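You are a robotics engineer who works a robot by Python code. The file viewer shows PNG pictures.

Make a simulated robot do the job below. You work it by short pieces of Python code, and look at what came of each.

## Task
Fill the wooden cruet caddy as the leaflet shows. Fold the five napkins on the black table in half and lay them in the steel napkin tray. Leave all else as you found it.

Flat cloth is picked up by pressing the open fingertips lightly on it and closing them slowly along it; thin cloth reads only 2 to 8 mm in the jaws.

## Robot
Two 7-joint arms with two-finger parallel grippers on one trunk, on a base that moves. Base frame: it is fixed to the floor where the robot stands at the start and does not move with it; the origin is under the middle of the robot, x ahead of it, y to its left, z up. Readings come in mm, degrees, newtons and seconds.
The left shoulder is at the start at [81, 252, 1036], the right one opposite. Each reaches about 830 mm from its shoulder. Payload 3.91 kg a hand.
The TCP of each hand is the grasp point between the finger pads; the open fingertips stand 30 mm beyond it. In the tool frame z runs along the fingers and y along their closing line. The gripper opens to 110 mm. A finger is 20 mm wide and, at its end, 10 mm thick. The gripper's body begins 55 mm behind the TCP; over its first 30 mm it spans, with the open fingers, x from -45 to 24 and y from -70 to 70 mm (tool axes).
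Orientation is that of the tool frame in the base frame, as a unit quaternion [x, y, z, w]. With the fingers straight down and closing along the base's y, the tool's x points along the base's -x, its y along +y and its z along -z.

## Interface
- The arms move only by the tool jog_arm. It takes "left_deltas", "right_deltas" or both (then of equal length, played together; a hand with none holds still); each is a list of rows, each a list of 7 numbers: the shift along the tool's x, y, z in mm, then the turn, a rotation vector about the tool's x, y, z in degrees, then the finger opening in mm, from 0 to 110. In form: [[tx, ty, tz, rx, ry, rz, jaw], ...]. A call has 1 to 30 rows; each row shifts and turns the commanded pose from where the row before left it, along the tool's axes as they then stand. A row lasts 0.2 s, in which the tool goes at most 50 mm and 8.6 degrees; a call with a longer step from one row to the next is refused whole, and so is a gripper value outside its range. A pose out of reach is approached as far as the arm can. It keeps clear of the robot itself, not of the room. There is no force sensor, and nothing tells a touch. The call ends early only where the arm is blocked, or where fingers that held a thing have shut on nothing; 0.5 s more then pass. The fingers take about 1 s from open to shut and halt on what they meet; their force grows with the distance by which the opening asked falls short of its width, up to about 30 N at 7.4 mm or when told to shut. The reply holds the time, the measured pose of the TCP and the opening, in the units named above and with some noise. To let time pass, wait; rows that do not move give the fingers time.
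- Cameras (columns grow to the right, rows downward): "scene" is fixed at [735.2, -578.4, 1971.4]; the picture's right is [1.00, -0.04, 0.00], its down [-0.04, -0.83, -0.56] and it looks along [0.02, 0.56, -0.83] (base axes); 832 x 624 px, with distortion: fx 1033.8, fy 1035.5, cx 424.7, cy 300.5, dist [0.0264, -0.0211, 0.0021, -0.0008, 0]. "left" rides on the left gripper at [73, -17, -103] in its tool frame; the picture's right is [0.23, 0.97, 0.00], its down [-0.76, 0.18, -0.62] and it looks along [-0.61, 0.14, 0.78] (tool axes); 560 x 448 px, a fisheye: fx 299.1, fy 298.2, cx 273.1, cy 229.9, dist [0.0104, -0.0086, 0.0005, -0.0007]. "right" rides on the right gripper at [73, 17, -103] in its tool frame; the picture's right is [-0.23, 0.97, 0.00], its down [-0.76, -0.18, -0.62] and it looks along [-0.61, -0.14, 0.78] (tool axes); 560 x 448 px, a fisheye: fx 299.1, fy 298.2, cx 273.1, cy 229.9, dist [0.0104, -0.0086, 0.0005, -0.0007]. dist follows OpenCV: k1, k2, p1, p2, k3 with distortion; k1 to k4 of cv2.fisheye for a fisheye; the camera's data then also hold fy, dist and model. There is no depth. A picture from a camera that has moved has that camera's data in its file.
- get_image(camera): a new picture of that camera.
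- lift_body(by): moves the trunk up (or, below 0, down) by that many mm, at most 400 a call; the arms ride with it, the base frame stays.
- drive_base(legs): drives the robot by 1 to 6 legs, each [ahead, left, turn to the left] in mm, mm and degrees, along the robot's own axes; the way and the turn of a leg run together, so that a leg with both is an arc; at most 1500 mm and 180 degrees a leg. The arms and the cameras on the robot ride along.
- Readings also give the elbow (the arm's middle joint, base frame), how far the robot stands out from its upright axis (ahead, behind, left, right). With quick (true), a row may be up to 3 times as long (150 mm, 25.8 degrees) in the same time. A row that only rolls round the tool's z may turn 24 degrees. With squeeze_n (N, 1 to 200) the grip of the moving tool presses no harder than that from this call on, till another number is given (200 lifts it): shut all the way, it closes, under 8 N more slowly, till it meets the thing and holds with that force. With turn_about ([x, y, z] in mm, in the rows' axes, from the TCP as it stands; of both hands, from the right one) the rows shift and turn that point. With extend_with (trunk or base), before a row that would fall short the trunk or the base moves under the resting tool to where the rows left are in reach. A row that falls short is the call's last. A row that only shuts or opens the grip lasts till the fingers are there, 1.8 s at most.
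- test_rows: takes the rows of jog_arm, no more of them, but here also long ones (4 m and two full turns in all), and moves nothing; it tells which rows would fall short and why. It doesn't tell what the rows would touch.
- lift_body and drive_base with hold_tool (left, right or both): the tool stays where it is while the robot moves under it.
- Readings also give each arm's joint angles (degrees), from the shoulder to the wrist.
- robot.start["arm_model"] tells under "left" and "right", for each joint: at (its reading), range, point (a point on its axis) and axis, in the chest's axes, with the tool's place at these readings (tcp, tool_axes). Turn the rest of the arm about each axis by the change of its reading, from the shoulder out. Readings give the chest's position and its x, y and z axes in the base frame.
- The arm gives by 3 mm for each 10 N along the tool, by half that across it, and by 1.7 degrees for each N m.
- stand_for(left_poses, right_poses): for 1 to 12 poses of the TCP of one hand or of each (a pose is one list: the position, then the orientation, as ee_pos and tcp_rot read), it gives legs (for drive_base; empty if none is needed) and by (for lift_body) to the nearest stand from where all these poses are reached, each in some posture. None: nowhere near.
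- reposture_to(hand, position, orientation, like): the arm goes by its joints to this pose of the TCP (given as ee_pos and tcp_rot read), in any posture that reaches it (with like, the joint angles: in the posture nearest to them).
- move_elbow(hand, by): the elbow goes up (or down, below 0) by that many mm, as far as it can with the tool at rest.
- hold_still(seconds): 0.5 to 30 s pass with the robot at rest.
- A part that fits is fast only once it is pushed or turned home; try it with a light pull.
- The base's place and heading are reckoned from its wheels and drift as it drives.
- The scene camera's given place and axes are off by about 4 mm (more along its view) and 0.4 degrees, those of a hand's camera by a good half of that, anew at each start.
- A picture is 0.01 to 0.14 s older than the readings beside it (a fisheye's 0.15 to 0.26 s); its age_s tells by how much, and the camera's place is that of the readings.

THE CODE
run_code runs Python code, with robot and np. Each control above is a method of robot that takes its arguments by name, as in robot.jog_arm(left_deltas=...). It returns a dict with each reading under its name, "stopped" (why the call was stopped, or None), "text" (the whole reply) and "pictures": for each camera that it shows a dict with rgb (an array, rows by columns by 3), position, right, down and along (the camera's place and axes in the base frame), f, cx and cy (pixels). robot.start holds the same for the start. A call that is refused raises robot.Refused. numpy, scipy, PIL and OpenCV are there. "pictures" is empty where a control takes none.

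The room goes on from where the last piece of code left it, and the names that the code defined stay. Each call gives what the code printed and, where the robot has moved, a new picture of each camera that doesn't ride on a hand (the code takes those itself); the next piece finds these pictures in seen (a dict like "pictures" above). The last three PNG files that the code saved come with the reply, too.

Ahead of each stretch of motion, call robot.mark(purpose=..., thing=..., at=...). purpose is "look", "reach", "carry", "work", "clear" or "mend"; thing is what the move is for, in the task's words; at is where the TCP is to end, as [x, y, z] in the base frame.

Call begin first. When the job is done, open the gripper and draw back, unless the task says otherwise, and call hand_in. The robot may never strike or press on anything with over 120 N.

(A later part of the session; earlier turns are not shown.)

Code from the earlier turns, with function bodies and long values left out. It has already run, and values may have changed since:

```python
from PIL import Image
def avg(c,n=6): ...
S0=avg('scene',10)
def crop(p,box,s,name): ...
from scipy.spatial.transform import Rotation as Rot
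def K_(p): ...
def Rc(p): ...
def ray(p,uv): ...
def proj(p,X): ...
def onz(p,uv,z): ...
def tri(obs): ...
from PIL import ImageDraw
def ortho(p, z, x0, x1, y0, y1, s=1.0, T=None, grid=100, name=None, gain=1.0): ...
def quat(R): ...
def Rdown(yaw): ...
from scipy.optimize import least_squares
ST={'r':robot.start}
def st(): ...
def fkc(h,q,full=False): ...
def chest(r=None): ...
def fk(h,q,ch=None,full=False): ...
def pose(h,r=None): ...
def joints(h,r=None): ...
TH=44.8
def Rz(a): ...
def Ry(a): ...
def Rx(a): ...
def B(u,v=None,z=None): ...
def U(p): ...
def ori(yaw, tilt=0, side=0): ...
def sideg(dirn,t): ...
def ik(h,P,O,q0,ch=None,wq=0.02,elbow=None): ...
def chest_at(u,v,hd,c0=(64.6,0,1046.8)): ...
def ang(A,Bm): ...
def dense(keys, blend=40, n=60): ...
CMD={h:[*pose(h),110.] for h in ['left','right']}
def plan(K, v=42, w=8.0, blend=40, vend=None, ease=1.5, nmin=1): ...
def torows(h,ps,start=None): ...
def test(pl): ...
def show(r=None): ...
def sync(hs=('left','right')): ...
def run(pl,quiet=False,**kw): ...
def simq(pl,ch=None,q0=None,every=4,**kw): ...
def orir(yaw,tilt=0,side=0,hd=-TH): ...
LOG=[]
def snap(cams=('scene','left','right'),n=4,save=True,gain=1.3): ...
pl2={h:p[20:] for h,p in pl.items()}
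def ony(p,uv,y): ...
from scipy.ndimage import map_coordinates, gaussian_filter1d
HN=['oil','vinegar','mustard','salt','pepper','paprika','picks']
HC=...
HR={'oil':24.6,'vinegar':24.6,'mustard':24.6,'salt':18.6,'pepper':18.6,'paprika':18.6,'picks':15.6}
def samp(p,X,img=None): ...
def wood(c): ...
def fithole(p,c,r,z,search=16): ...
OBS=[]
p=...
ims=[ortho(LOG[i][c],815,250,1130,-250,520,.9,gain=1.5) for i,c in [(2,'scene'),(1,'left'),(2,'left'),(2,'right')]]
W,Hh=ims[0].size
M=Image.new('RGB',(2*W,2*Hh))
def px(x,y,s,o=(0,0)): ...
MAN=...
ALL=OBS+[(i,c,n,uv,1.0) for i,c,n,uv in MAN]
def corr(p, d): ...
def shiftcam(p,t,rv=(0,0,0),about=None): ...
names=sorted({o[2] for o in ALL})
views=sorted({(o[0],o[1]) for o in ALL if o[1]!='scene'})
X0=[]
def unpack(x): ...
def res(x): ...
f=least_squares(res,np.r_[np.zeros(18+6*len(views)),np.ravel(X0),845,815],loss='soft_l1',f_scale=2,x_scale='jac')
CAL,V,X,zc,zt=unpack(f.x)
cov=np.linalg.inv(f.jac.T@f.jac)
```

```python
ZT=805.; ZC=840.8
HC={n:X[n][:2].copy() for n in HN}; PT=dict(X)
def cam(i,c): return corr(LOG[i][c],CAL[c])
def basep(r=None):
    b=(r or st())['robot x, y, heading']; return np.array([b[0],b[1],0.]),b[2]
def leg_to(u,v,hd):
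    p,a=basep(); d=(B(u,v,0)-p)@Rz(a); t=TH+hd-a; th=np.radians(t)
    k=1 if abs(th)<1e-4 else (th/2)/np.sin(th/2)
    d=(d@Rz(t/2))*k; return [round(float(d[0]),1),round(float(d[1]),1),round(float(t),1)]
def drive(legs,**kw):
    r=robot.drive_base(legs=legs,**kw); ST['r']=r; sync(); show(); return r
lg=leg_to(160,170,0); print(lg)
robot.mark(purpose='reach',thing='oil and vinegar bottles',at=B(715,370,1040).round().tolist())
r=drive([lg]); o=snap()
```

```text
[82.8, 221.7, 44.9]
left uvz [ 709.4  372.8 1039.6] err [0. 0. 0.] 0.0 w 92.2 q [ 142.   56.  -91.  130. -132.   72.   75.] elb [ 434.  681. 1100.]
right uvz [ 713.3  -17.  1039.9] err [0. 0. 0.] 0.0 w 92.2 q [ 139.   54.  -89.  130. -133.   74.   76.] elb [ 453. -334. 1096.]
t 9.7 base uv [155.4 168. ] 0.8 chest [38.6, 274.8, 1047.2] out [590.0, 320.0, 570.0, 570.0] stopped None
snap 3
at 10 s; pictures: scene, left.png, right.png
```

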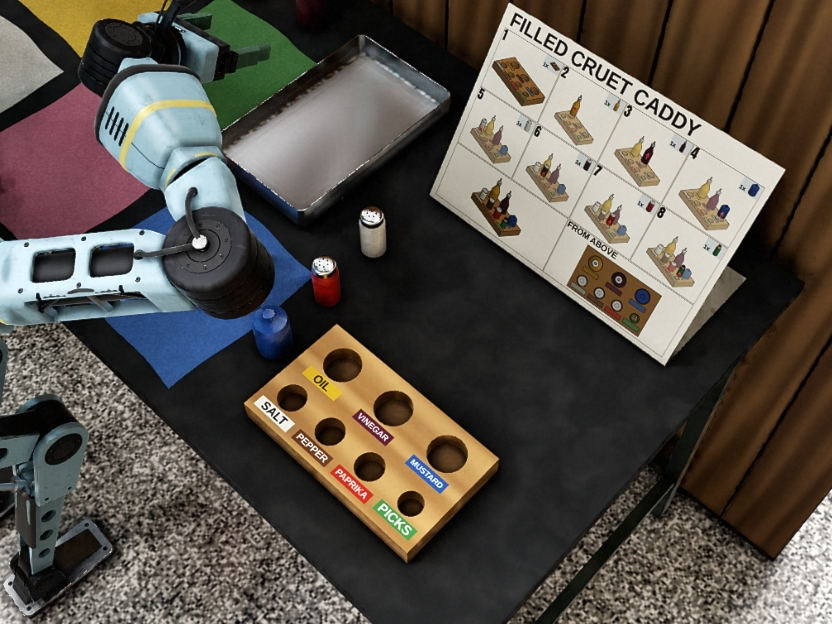

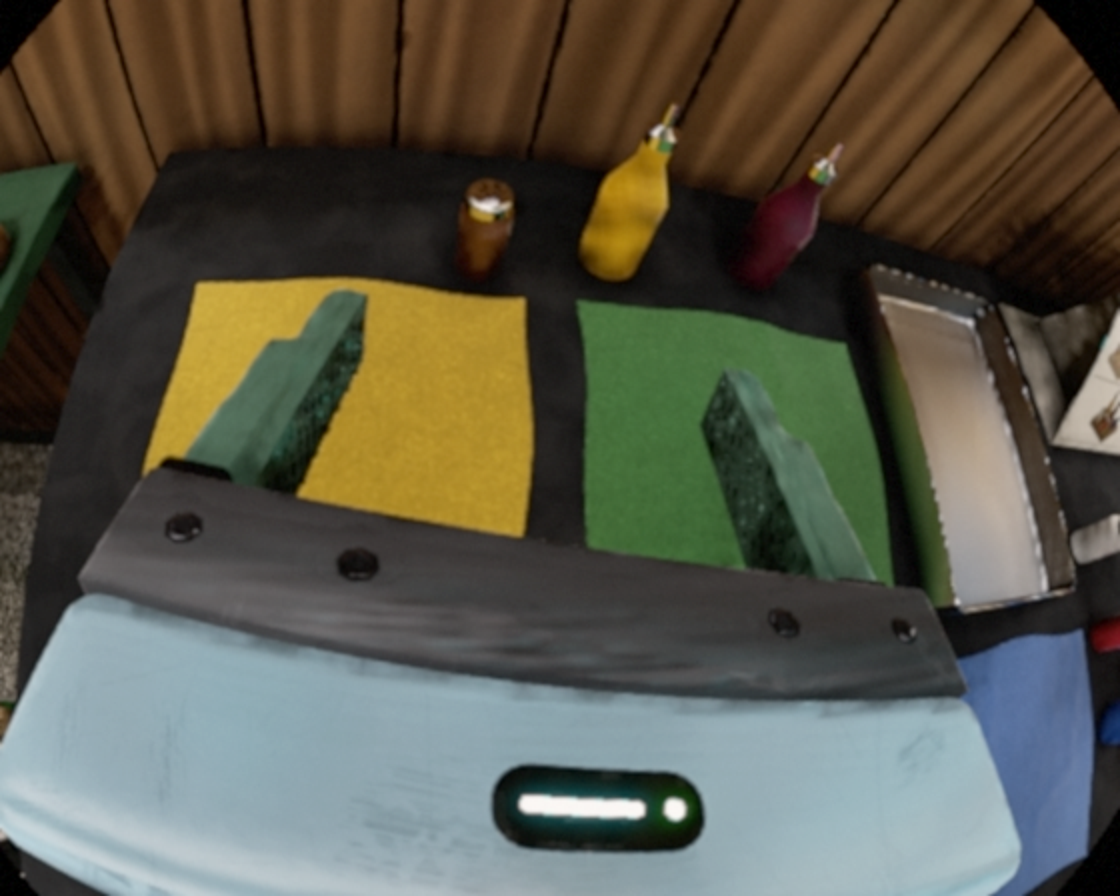

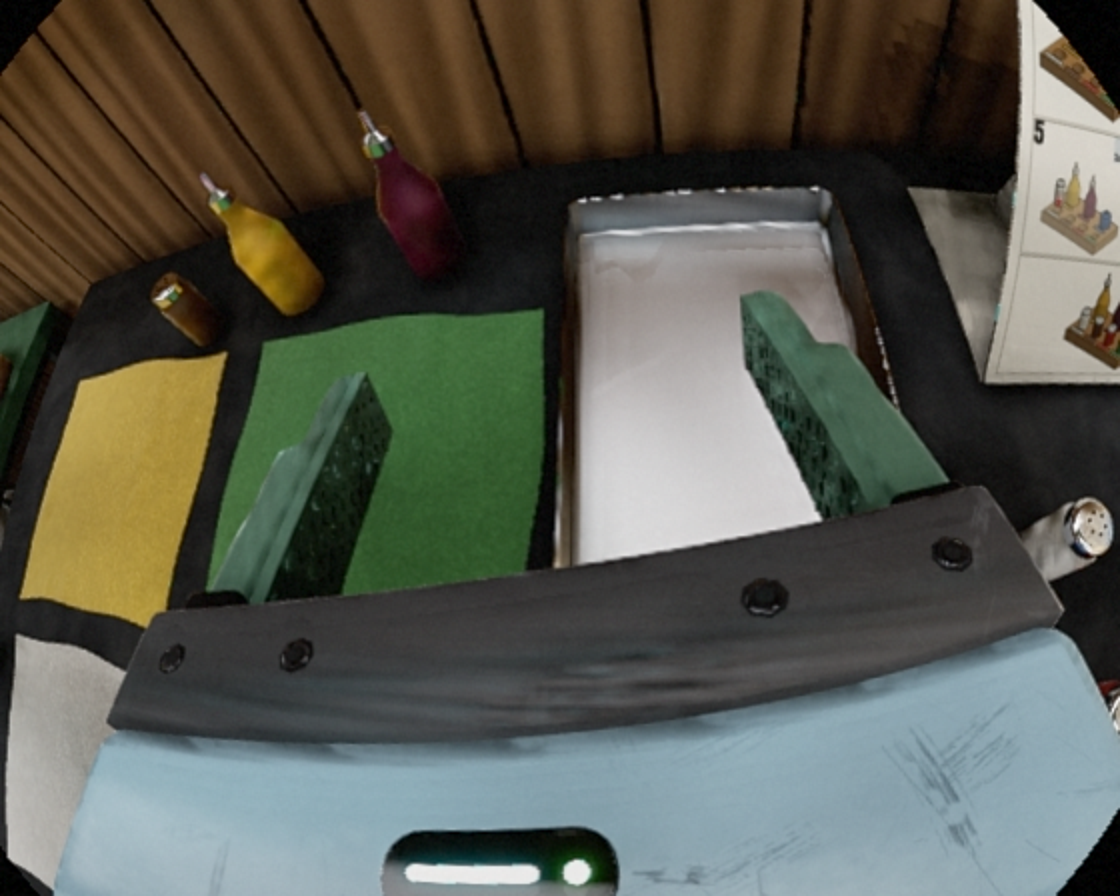

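```python
def gam(p,g=1.6): return (255*((p['rgb'] if isinstance(p,dict) else p)/255.)**(1/g)).astype(np.uint8)
L3,R3=cam(3,'left'),cam(3,'right')
a=np.hstack([gam(L3)[60:420,0:90],gam(R3)[60:420,0:90]]); crop(a,(0,0,180,360),4,'a.png')
crop(gam(L3),(210,40,440,160),7,'b.png'); crop(gam(R3),(60,45,290,185),7,'c.png')
print(U(onz(L3,[(2,357)],ZT)),U(onz(L3,[(2,357)],ZT+50)),U(onz(L3,[(85,77),(20,230),(37,82),(2,170)],ZT)))
```

```text
[[603.1 678.2 805. ]] [[610.2 637.8 855. ]] [[1086.3  672.4  805. ]
 [ 778.1  679.4  805. ]
 [1086.1  788.4  805. ]
 [ 876.9  761.8  805. ]]
at 10 s; pictures: a.png, b.png, c.png
```

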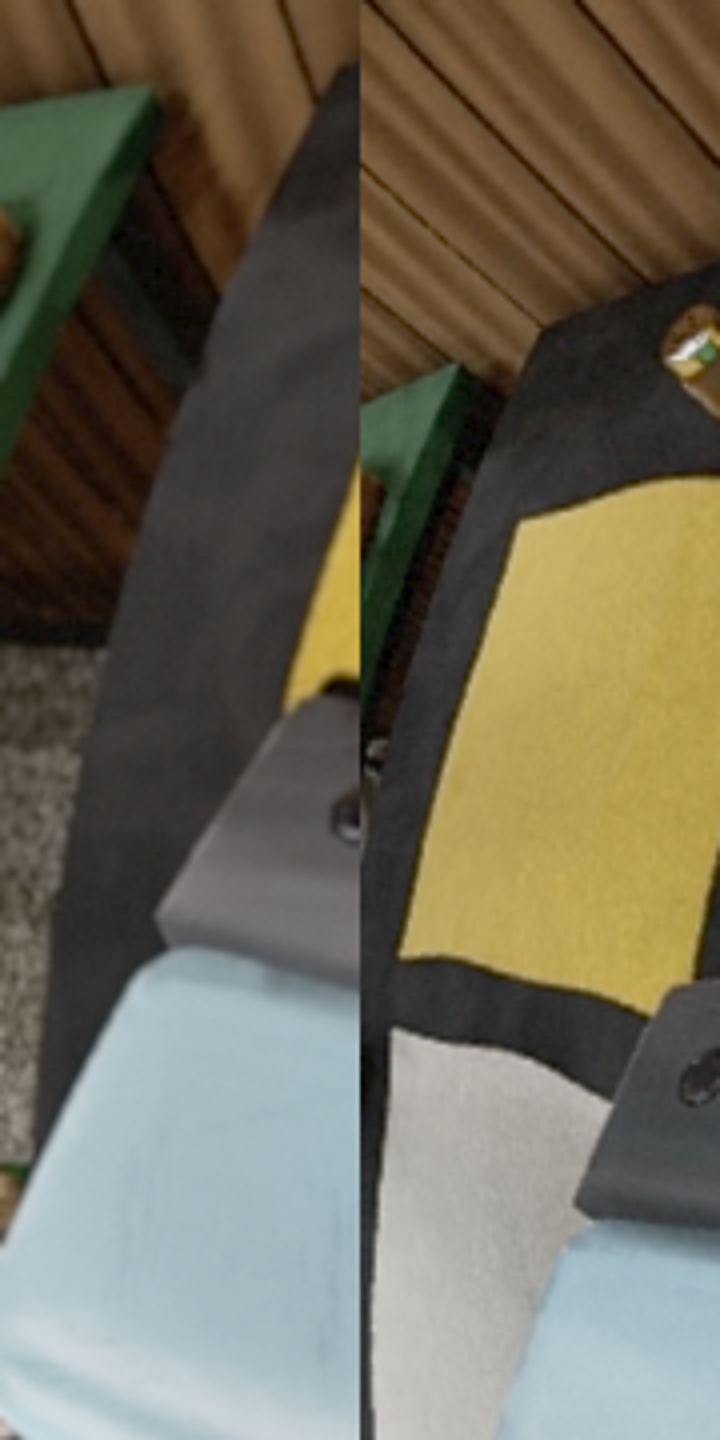

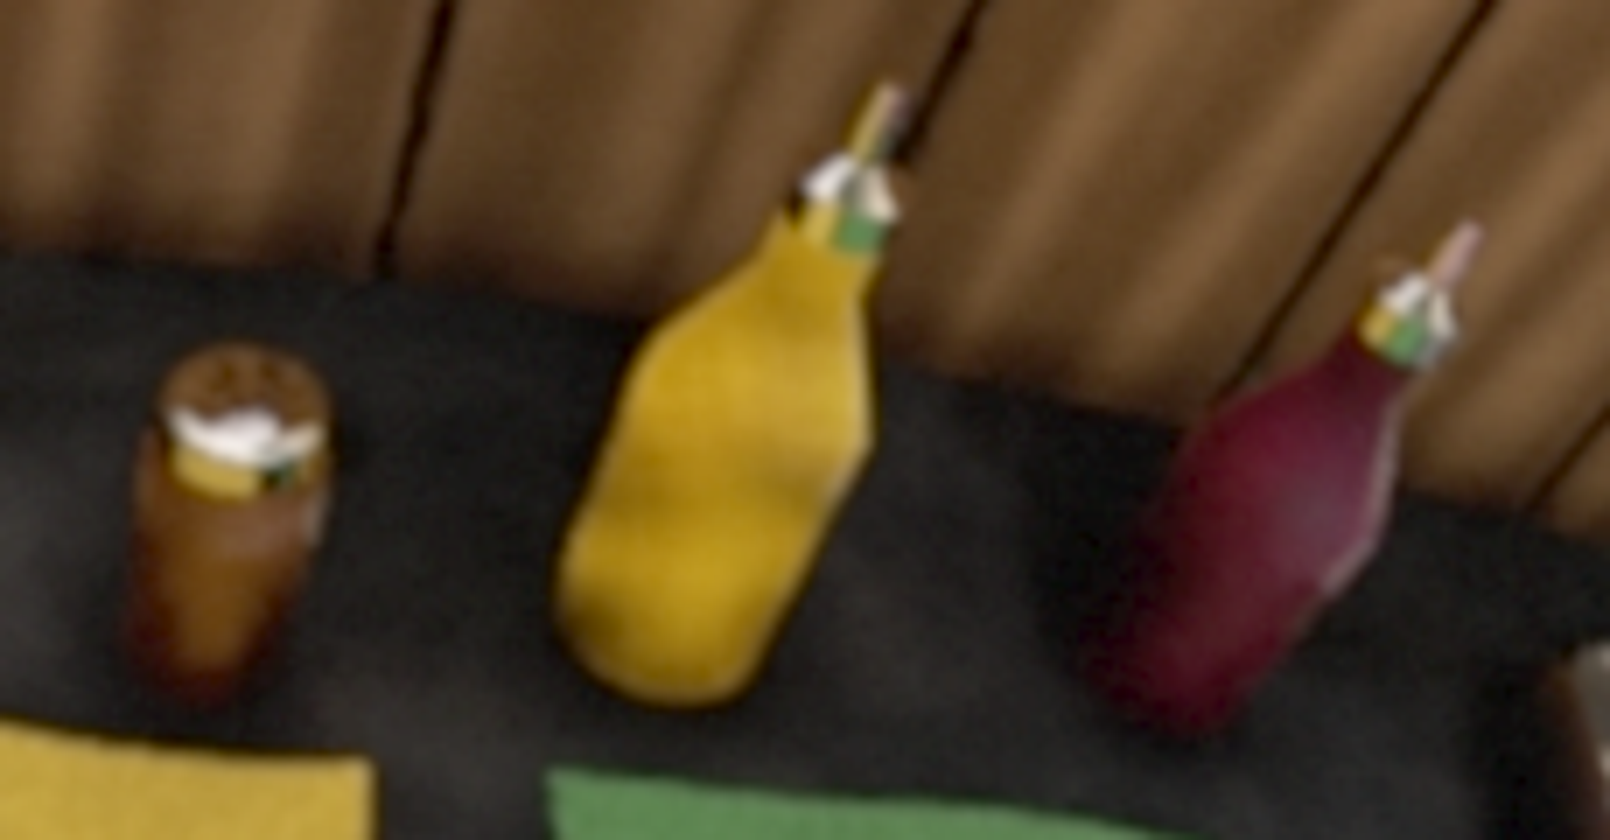

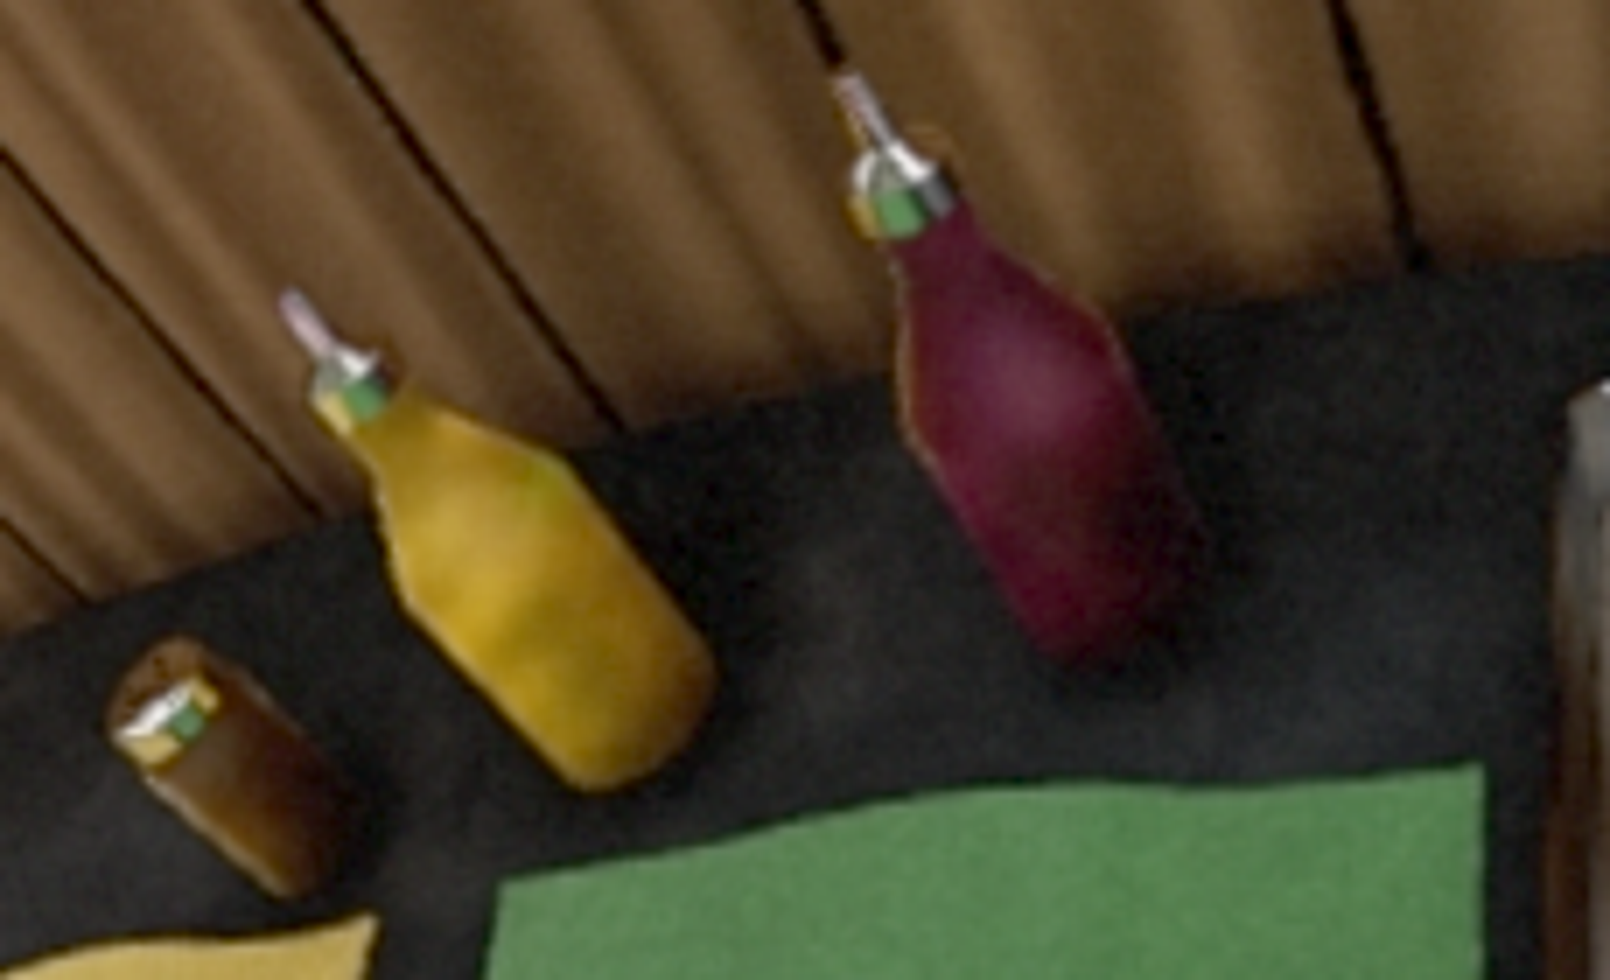

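```python
oL=(210,40); oR=(60,45)
for n,a,b in [('oil tip',(893,90),(290,295)),('vin tip',(1470,230),(848,82)),('pep top',(246,388),(158,685)),('green farL',(548,768),(500,883)),('yel farR',(372,762),(378,912))]:
    Xp,e=tri([(L3,px(*a,7,oL)),(R3,px(*b,7,oR))]); print(n,U(Xp),e,U(onz(L3,px(*a,7,oL),Xp[2])),U(onz(R3,px(*b,7,oR),Xp[2])))
def overlay(p,box,s,curves,name=None,g=1.5,col=(0,255,255),pts=False):
    I=Image.fromarray(gam(p,g)).crop(box); I=I.resize((int(I.width*s),int(I.height*s)),Image.BICUBIC); d=ImageDraw.Draw(I)
    for c in curves:
        uv=(proj(p,c)+.5-np.array(box[:2]))*s
        if pts or len(uv)==1:
            for x,y in uv: d.ellipse([x-2,y-2,x+2,y+2],fill=col)
        else: d.line([tuple(x) for x in uv],fill=col,width=1)
    if name: I.save(name)
    return I
def circ(c,r,R=np.eye(3),n=48):
    a=np.linspace(0,2*np.pi,n+1); return np.array(c)+(np.c_[np.cos(a),np.sin(a),0*a]*r)@R.T
def lathe(c,prof,R=np.eye(3)): return [circ(np.array(c)+R[:,2]*h,r,R) for h,r in prof]
BOT=[(2,23.5),(80,23.5),(115,10),(135,10),(165,3)]; SHK=[(2,17.5),(60,17.5),(74,15.5)]
oil=tri([(L3,px(893,90,7,oL)),(R3,px(290,295,7,oR))])[0]; vin=tri([(L3,px(1470,230,7,oL)),(R3,px(848,82,7,oR))])[0]; pep=tri([(L3,px(246,388,7,oL)),(R3,px(158,685,7,oR))])[0]
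cv=lathe([*oil[:2],ZT],BOT)+lathe([*vin[:2],ZT],BOT)+lathe([*pep[:2],ZT],SHK)
overlay(L3,(210,40,440,160),7,cv,'b.png'); overlay(R3,(60,45,290,185),7,cv,'c.png')
SC=cam(3,'scene')
Image.fromarray(np.vstack([np.array(ortho(p,ZT,330,1120,-300,750,1,T=B,gain=1.5).rotate(90,expand=True)) for p in (L3,R3)])).save('a.png')
```

```text
oil tip [978.8 268.8 961.4] [0.4 0.4] [[979.6 268.6 961.4]] [[978.1 268.3 961.4]]
vin tip [991.6 135.8 960.4] [0.9 0.9] [[993.4 134.8 960.4]] [[989.8 135.1 960.4]]
pep top [958.4 373.  880.8] [1.3 1.3] [[960.2 372.9 880.8]] [[956.5 371.5 880.8]]
green farL [930.3 298.1 807.7] [1.1 1.1] [[931.7 297.9 807.7]] [[929.  297.4 807.7]]
yel farR [925.5 336.7 810.2] [0.5 0.5] [[926.2 336.6 810.2]] [[924.9 336.3 810.2]]
at 10 s; pictures: b.png, c.png, a.png
```

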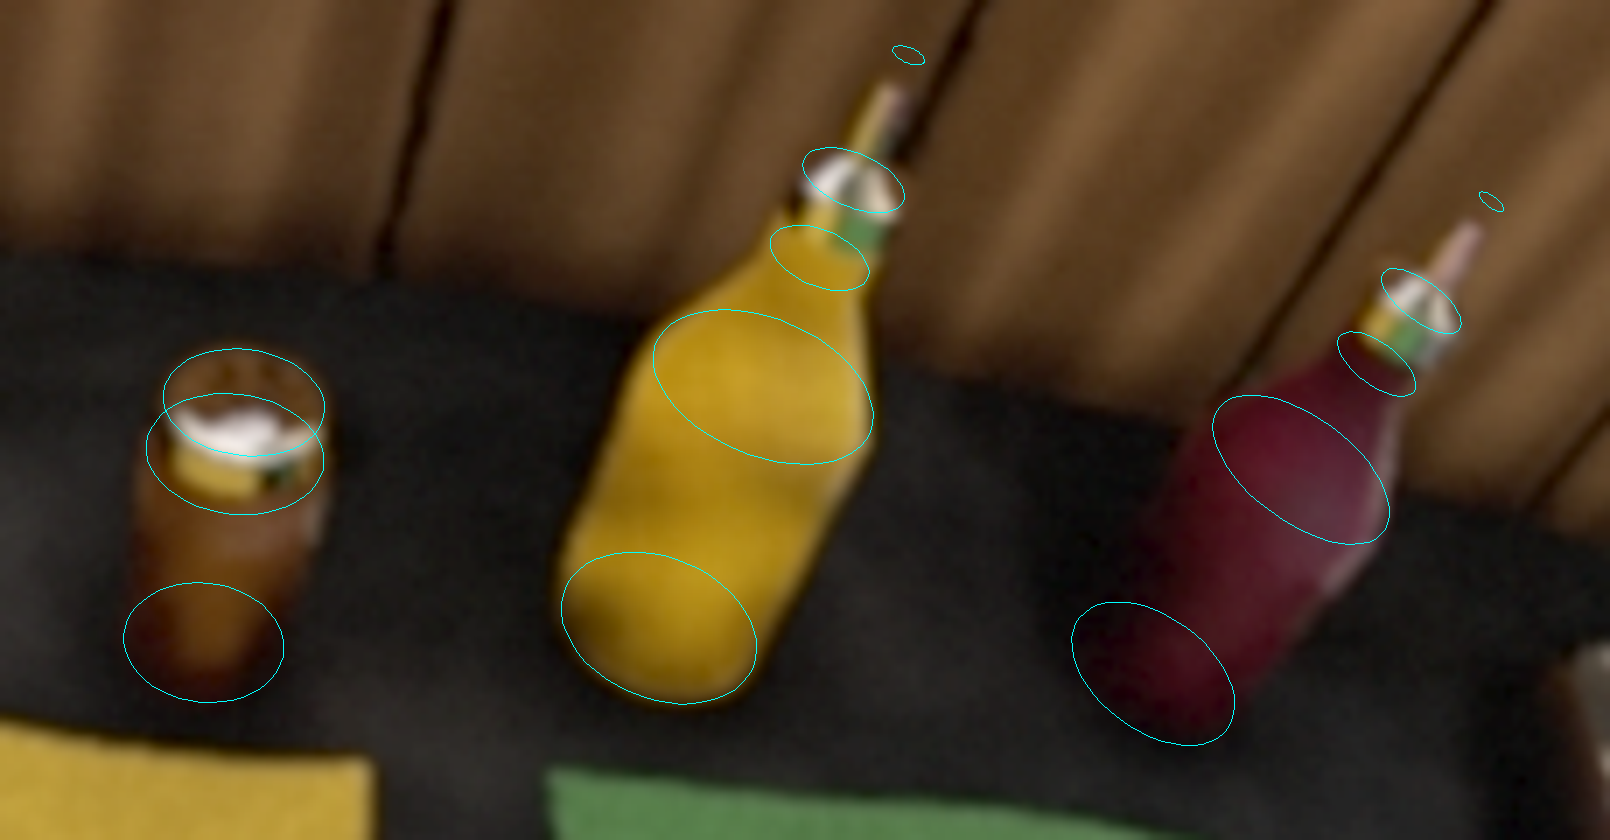

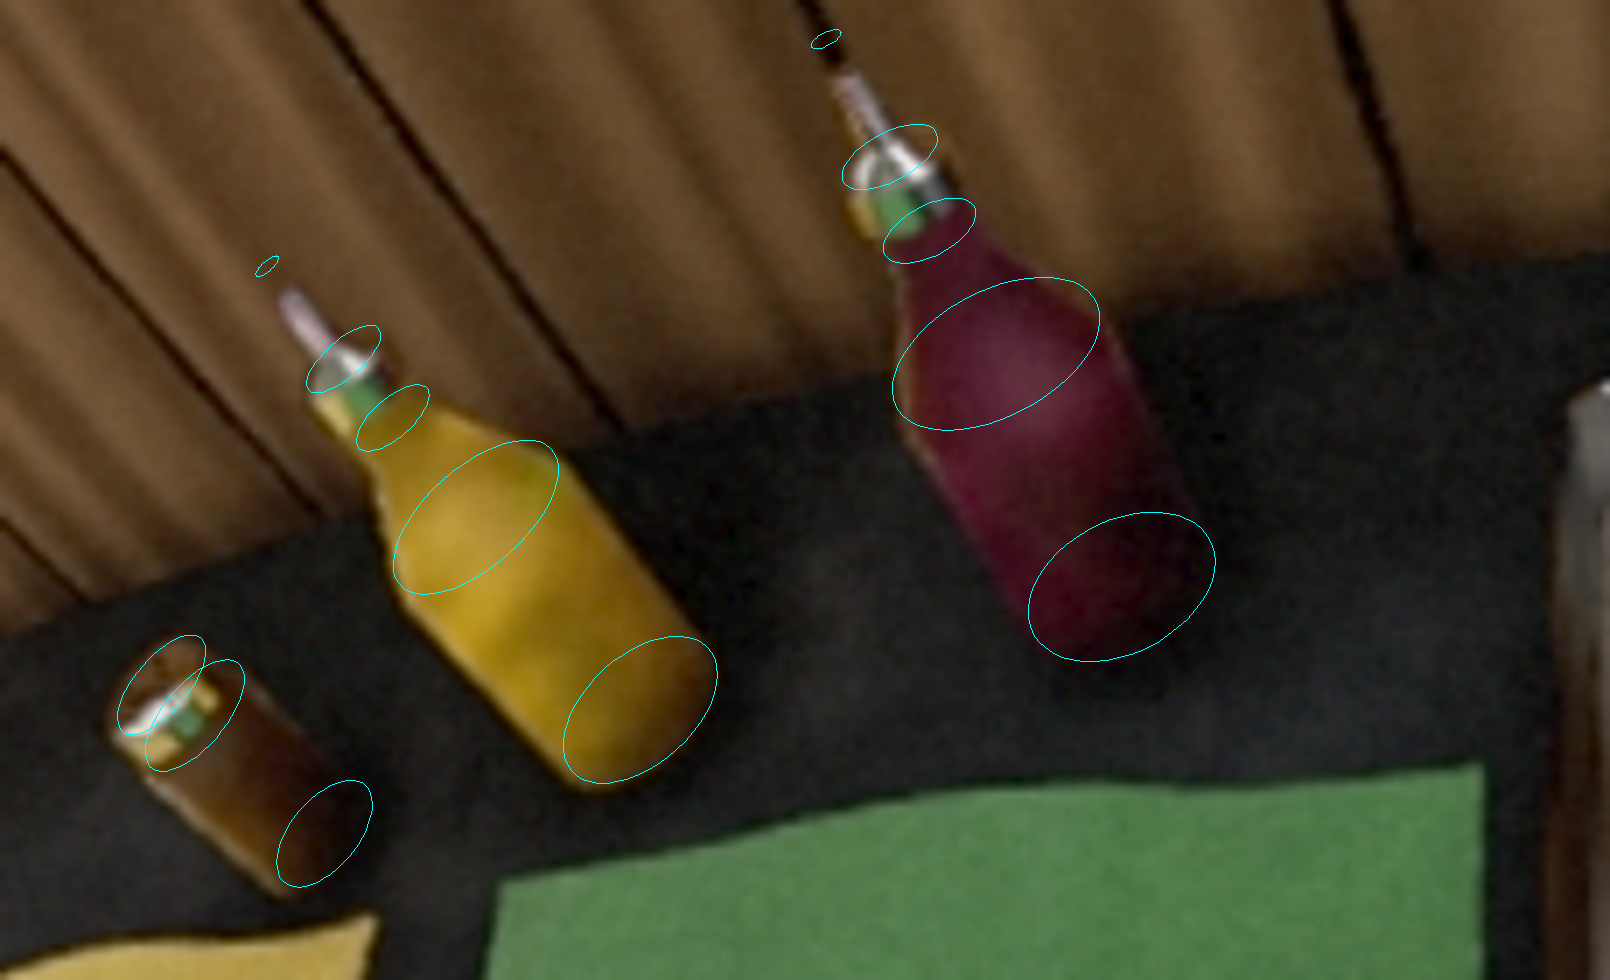

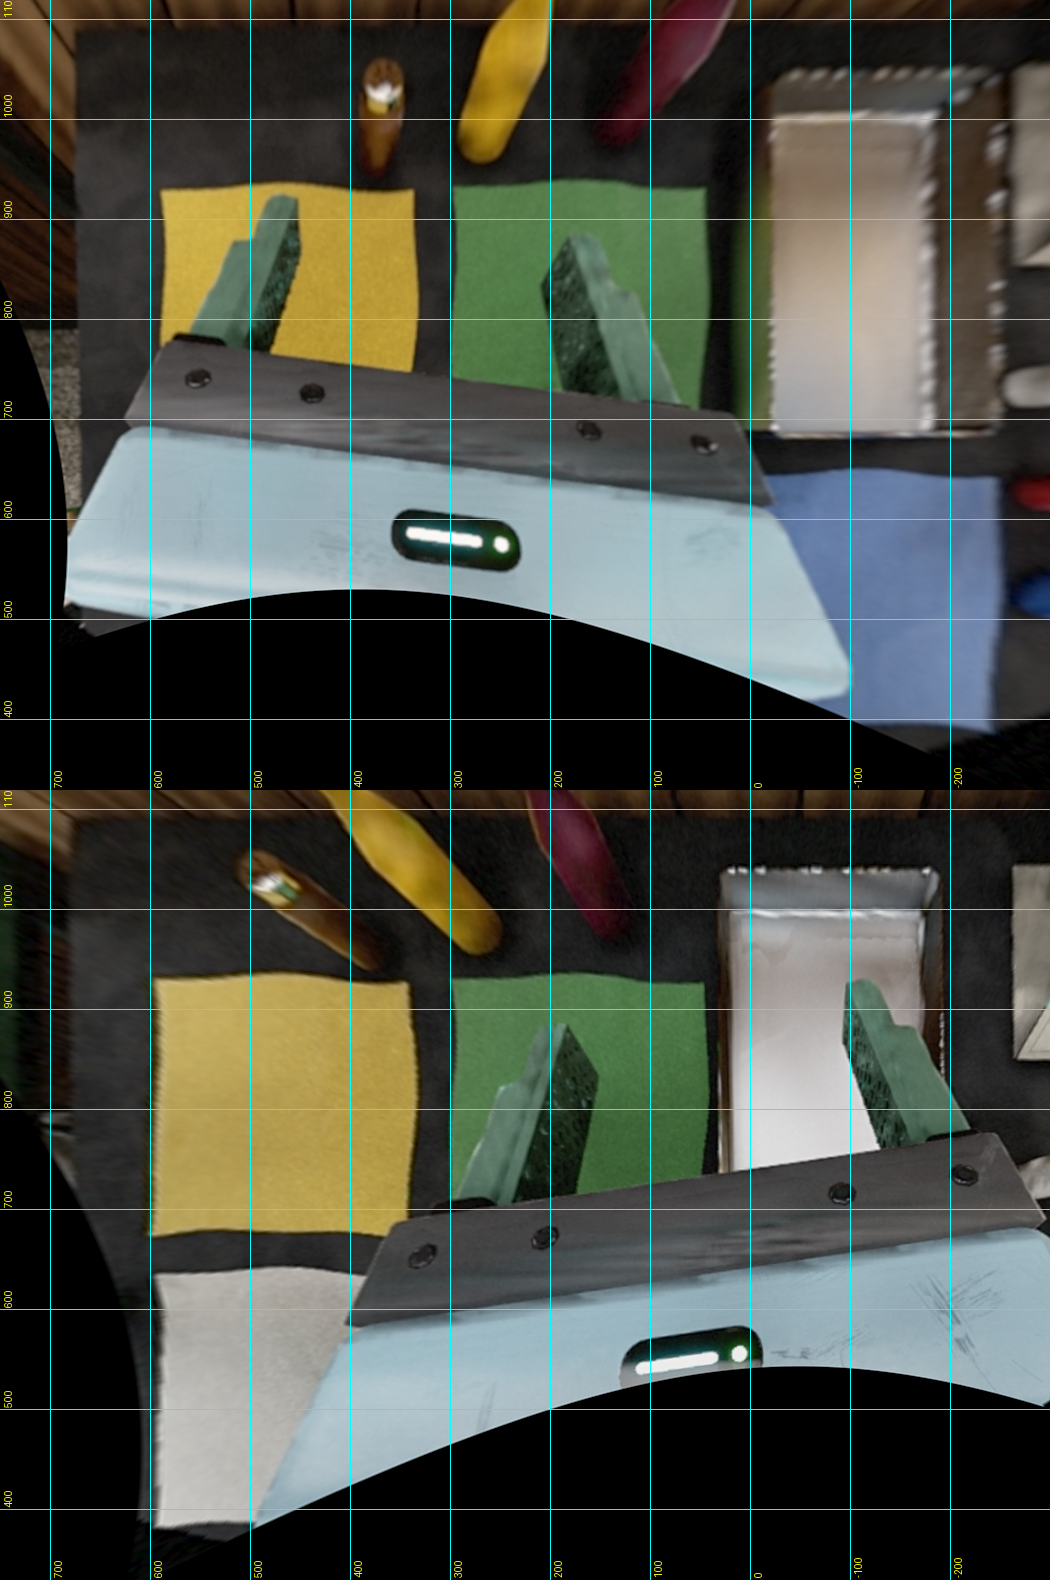

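```python
BOT=[(2,23.5),(75,23.8),(112,10),(130,10),(156,3)]
Og=sideg(0,66); G=np.array([oil[0],oil[1],ZT+58])
pre=G-Og[:,2]*85
full=plan({'left':[(pre-Og[:,2]*50+[0,0,10],Og,82),(G,Og,80)]}); test(full); simq(full)
robot.mark(purpose='reach',thing='oil bottle',at=G.round().tolist())
pl=plan({'left':[(pre-Og[:,2]*45+[0,0,8],Og,82),(pre,Og,80)]},v=[42,30])
run(pl); o=snap(save=False)
i=len(LOG)-1
cv=lathe([*oil[:2],ZT],BOT)
overlay(cam(i,'left'),(0,0,560,330),2.5,cv,'left.png'); overlay(cam(i,'right'),(0,0,560,330),2.5,cv,'right.png')
```

```text
10 rows: every row is in reach
left 0 [ 719.  366. 1032.] [ 140.   54.  -92.  129. -135.   72.   77.] 0.0 elb [ 443.  674. 1098.]
left 4 [830. 287. 947.] [ 128.   31.  -97.  104. -153.   70.   87.] 0.0 elb [ 532.  571. 1056.]
left 8 [967. 269. 869.] [ 119.   13.  -99.   60. -156.   46.   82.] 0.0 elb [ 564.  467. 1005.]
left 9 [979. 269. 863.] [ 118.   10.  -99.   54. -155.   43.   81.] 0.0 elb [ 566.  454. 1000.]
left uvz [901.5 268.3 897.2] err [ 0.3 -0.5 -0.4] 0.11 w 81.0 q [ 122.   22.  -98.   83. -158.   60.   86.] elb [ 554.  520. 1022.]
right uvz [ 713.6  -15.8 1039.7] err [ 0.3  1.1 -0.2] 0.07 w 92.2 q [ 139.   54.  -89.  130. -133.   74.   76.] elb [ 454. -334. 1096.]
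t 12.5 base uv [155.5 168.4] 0.8 chest [38.1, 275.5, 1048.4] out [780.0, 320.0, 420.0, 570.0] stopped None
snap 4
at 13 s; pictures: scene, left.png, right.png
```

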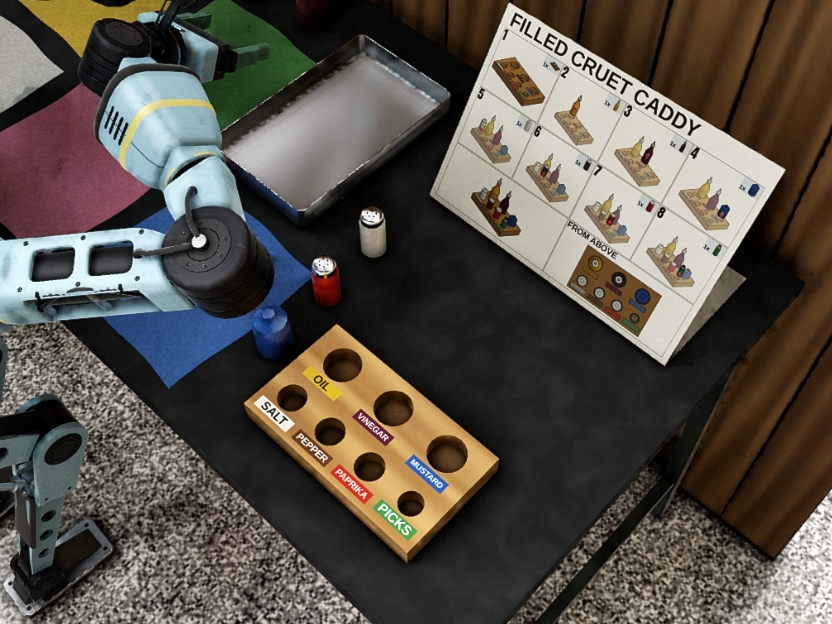

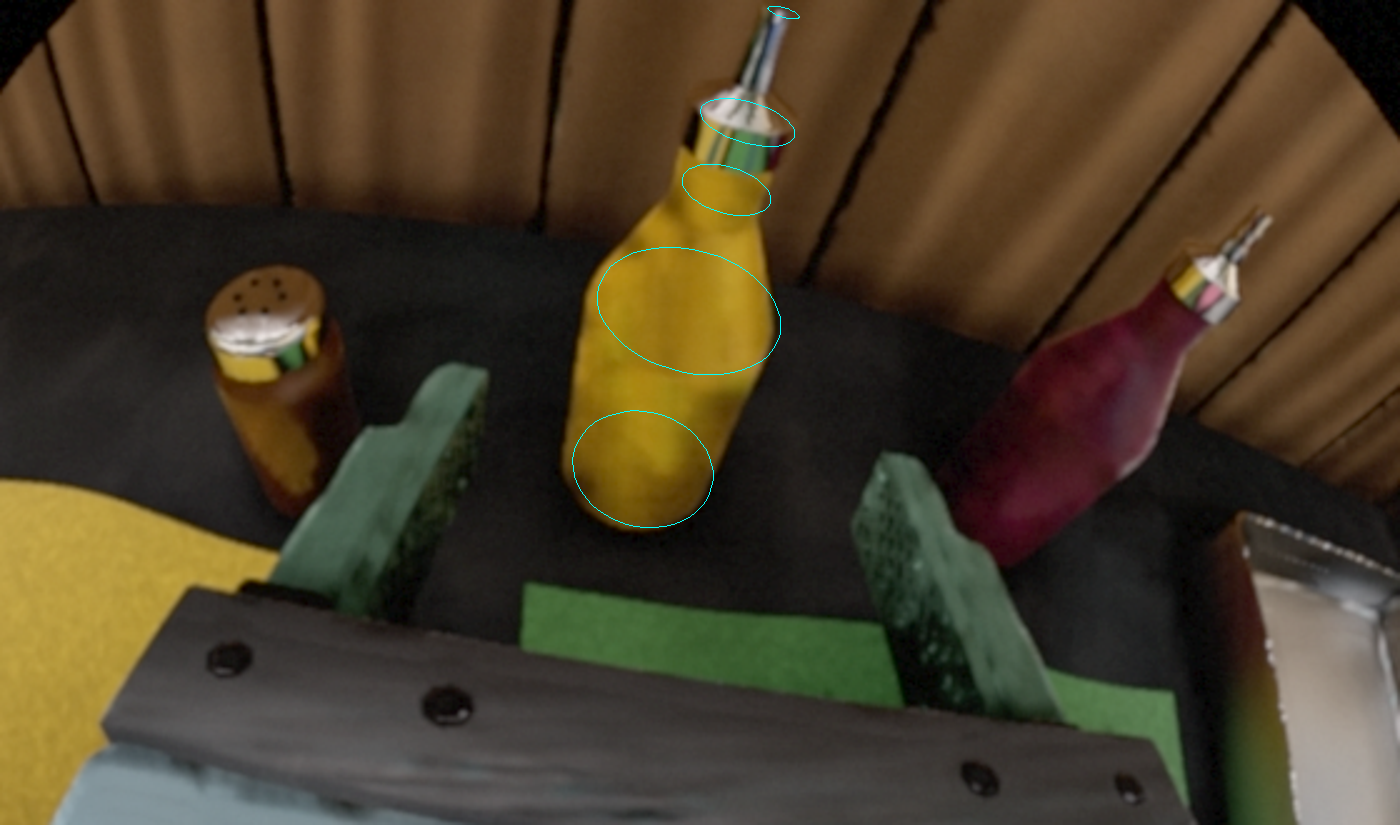

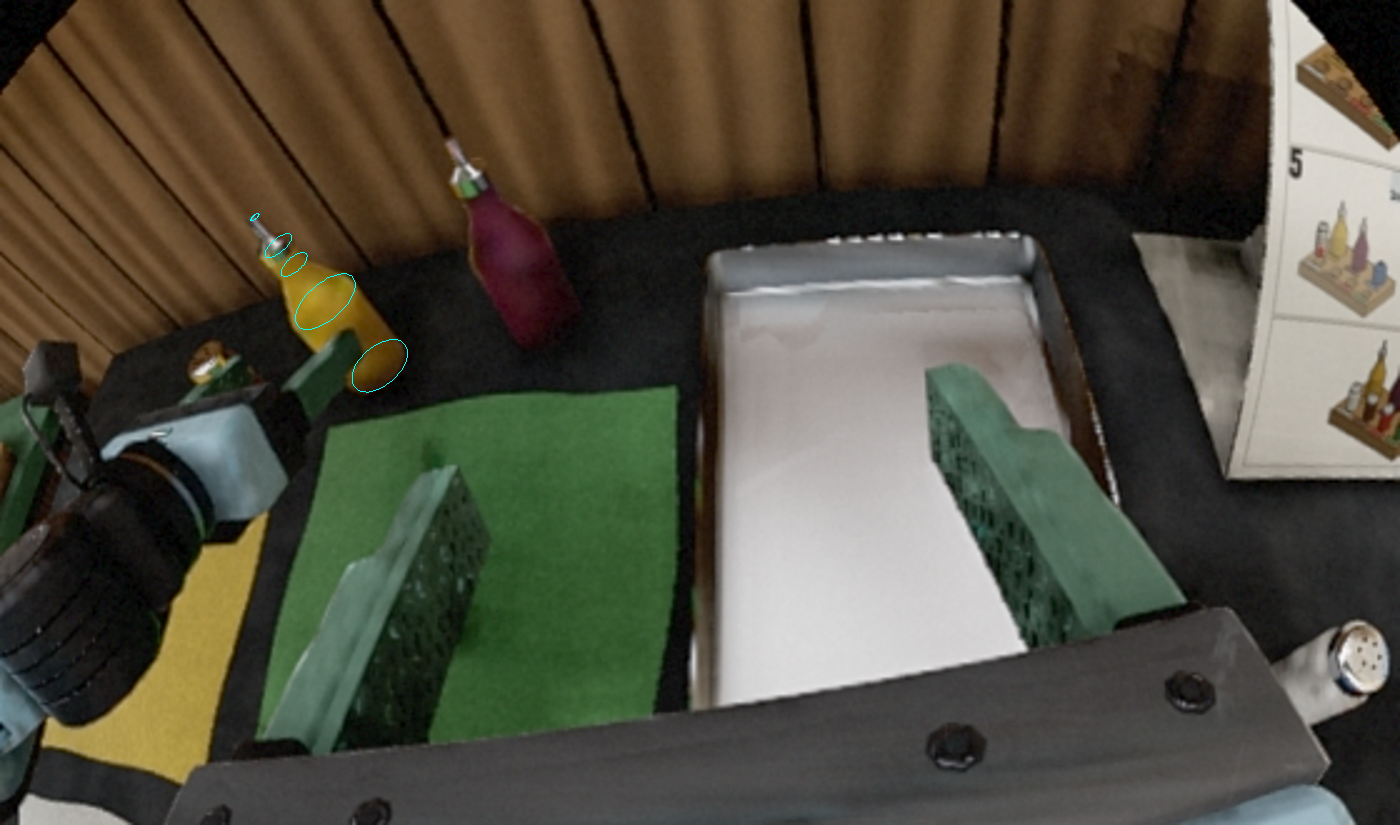

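```python
def fingers(h,r=None,w=None):
    r=r or st(); P,R=pose(h,r); w=r[h+'_width'] if w is None else w; out=[]
    for s in (1,-1):
        y=s*w/2
        out.append(P+np.array([[10,y,-40],[10,y,30],[-10,y,30],[-10,y,-40]])@R.T)
        out.append(P+np.array([[10,y,30],[10,y+s*10,30],[10,y+s*10,10]])@R.T)
    return out
overlay(cam(4,'left'),(90,120,440,300),4.5,fingers('left'),'a.png',g=1.8)
overlay(cam(4,'right'),(90,120,500,310),4,fingers('right'),'b.png',g=1.8)
```

```text
at 13 s; pictures: a.png, b.png
```

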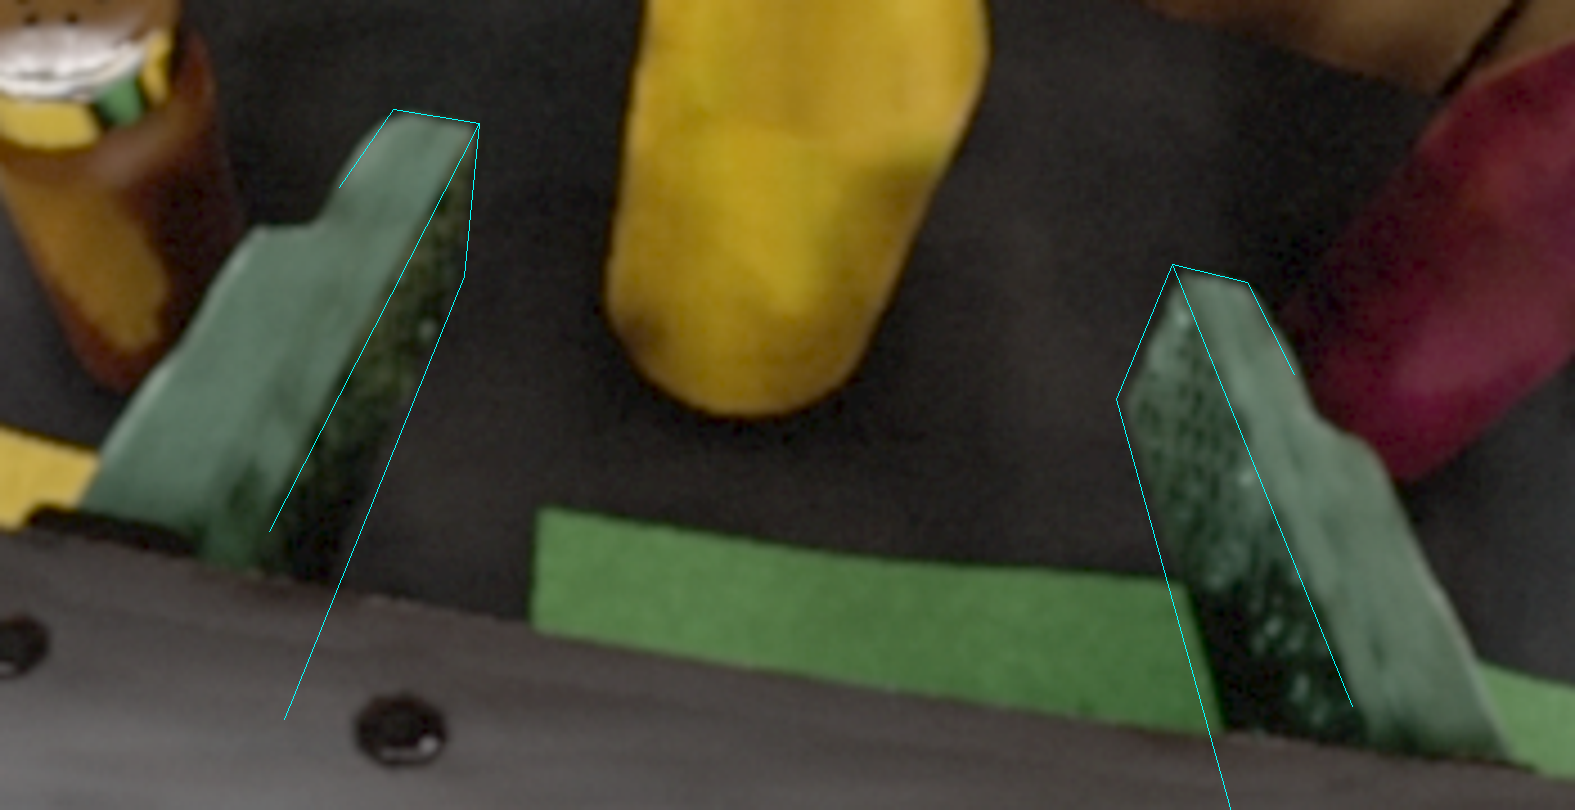

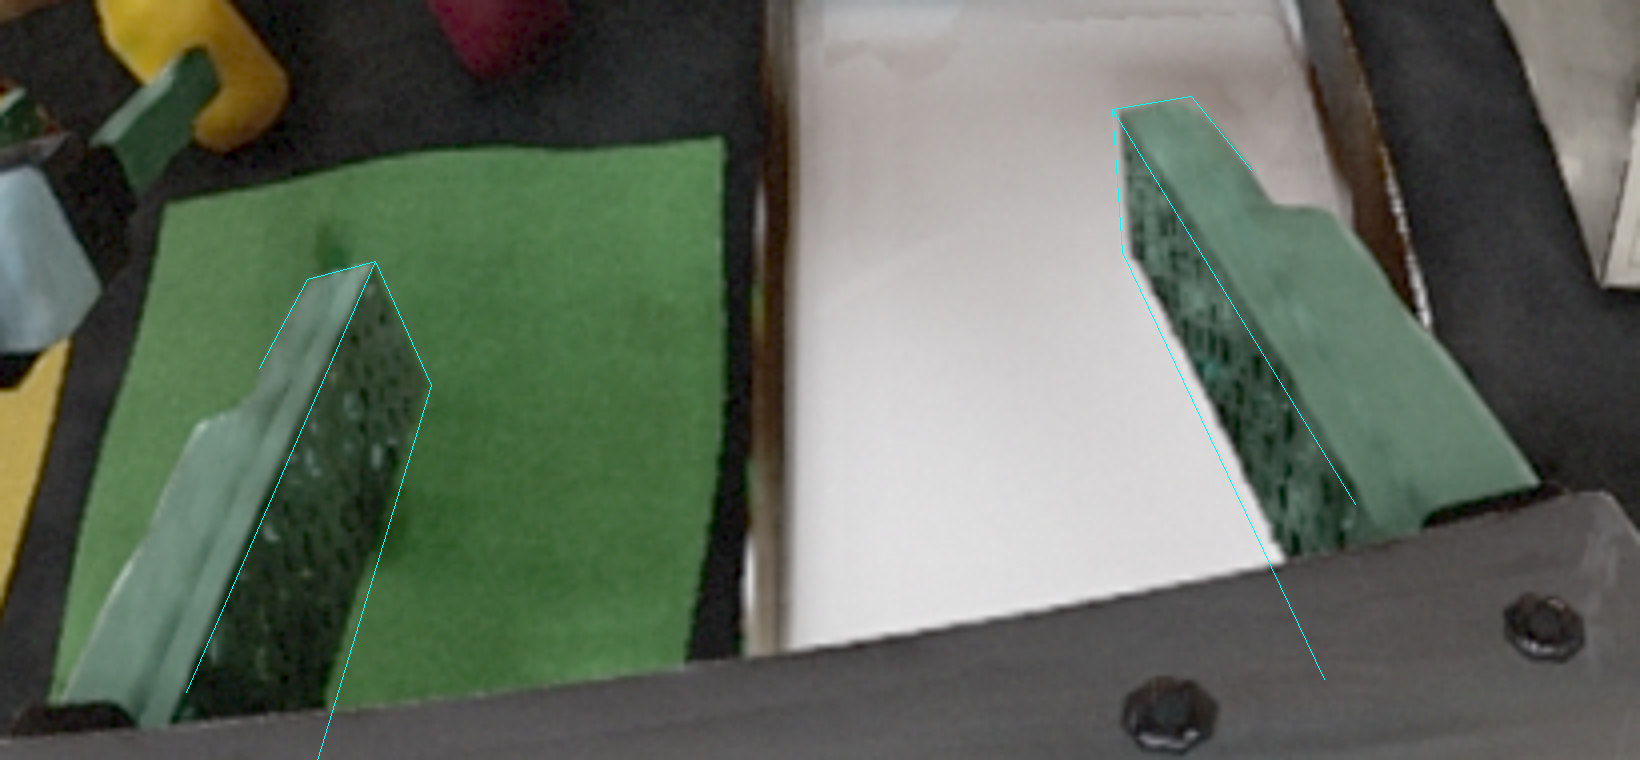

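```python
def grip(hs,w,n=1,quiet=False,**kw):
    hs=[hs] if isinstance(hs,str) else hs
    return run({h:[(CMD[h][0],CMD[h][1],w)]*n for h in hs},quiet=quiet,**kw)
G=B(978,271,ZT+58)
pl=plan({'left':[(G,Og,68)]},v=24)
run(pl,quiet=True); grip('left',0,squeeze_n=30); o=snap(save=False); i=len(LOG)-1
cv=lathe([*G[:2],ZT],BOT)
overlay(cam(i,'left'),(0,0,560,330),2.5,cv,'left.png'); overlay(cam(i,'right'),(0,50,250,250),5,cv,'right.png')
```

```text
left uvz [978.3 271.6 862.2] err [ 0.3  0.6 -0.8] 0.13 w 46.8 q [ 118.   11.  -98.   55. -156.   43.   80.] elb [566. 457. 998.]
right uvz [ 713.6  -15.7 1039.7] err [ 0.3  1.3 -0.2] 0.07 w 92.2 q [ 139.   54.  -89.  130. -133.   74.   76.] elb [ 454. -334. 1095.]
t 15.1 base uv [155.5 168.4] 0.8 chest [38.2, 275.9, 1046.8] out [850.0, 320.0, 360.0, 570.0] stopped None
snap 5
at 15 s; pictures: scene, left.png, right.png
```

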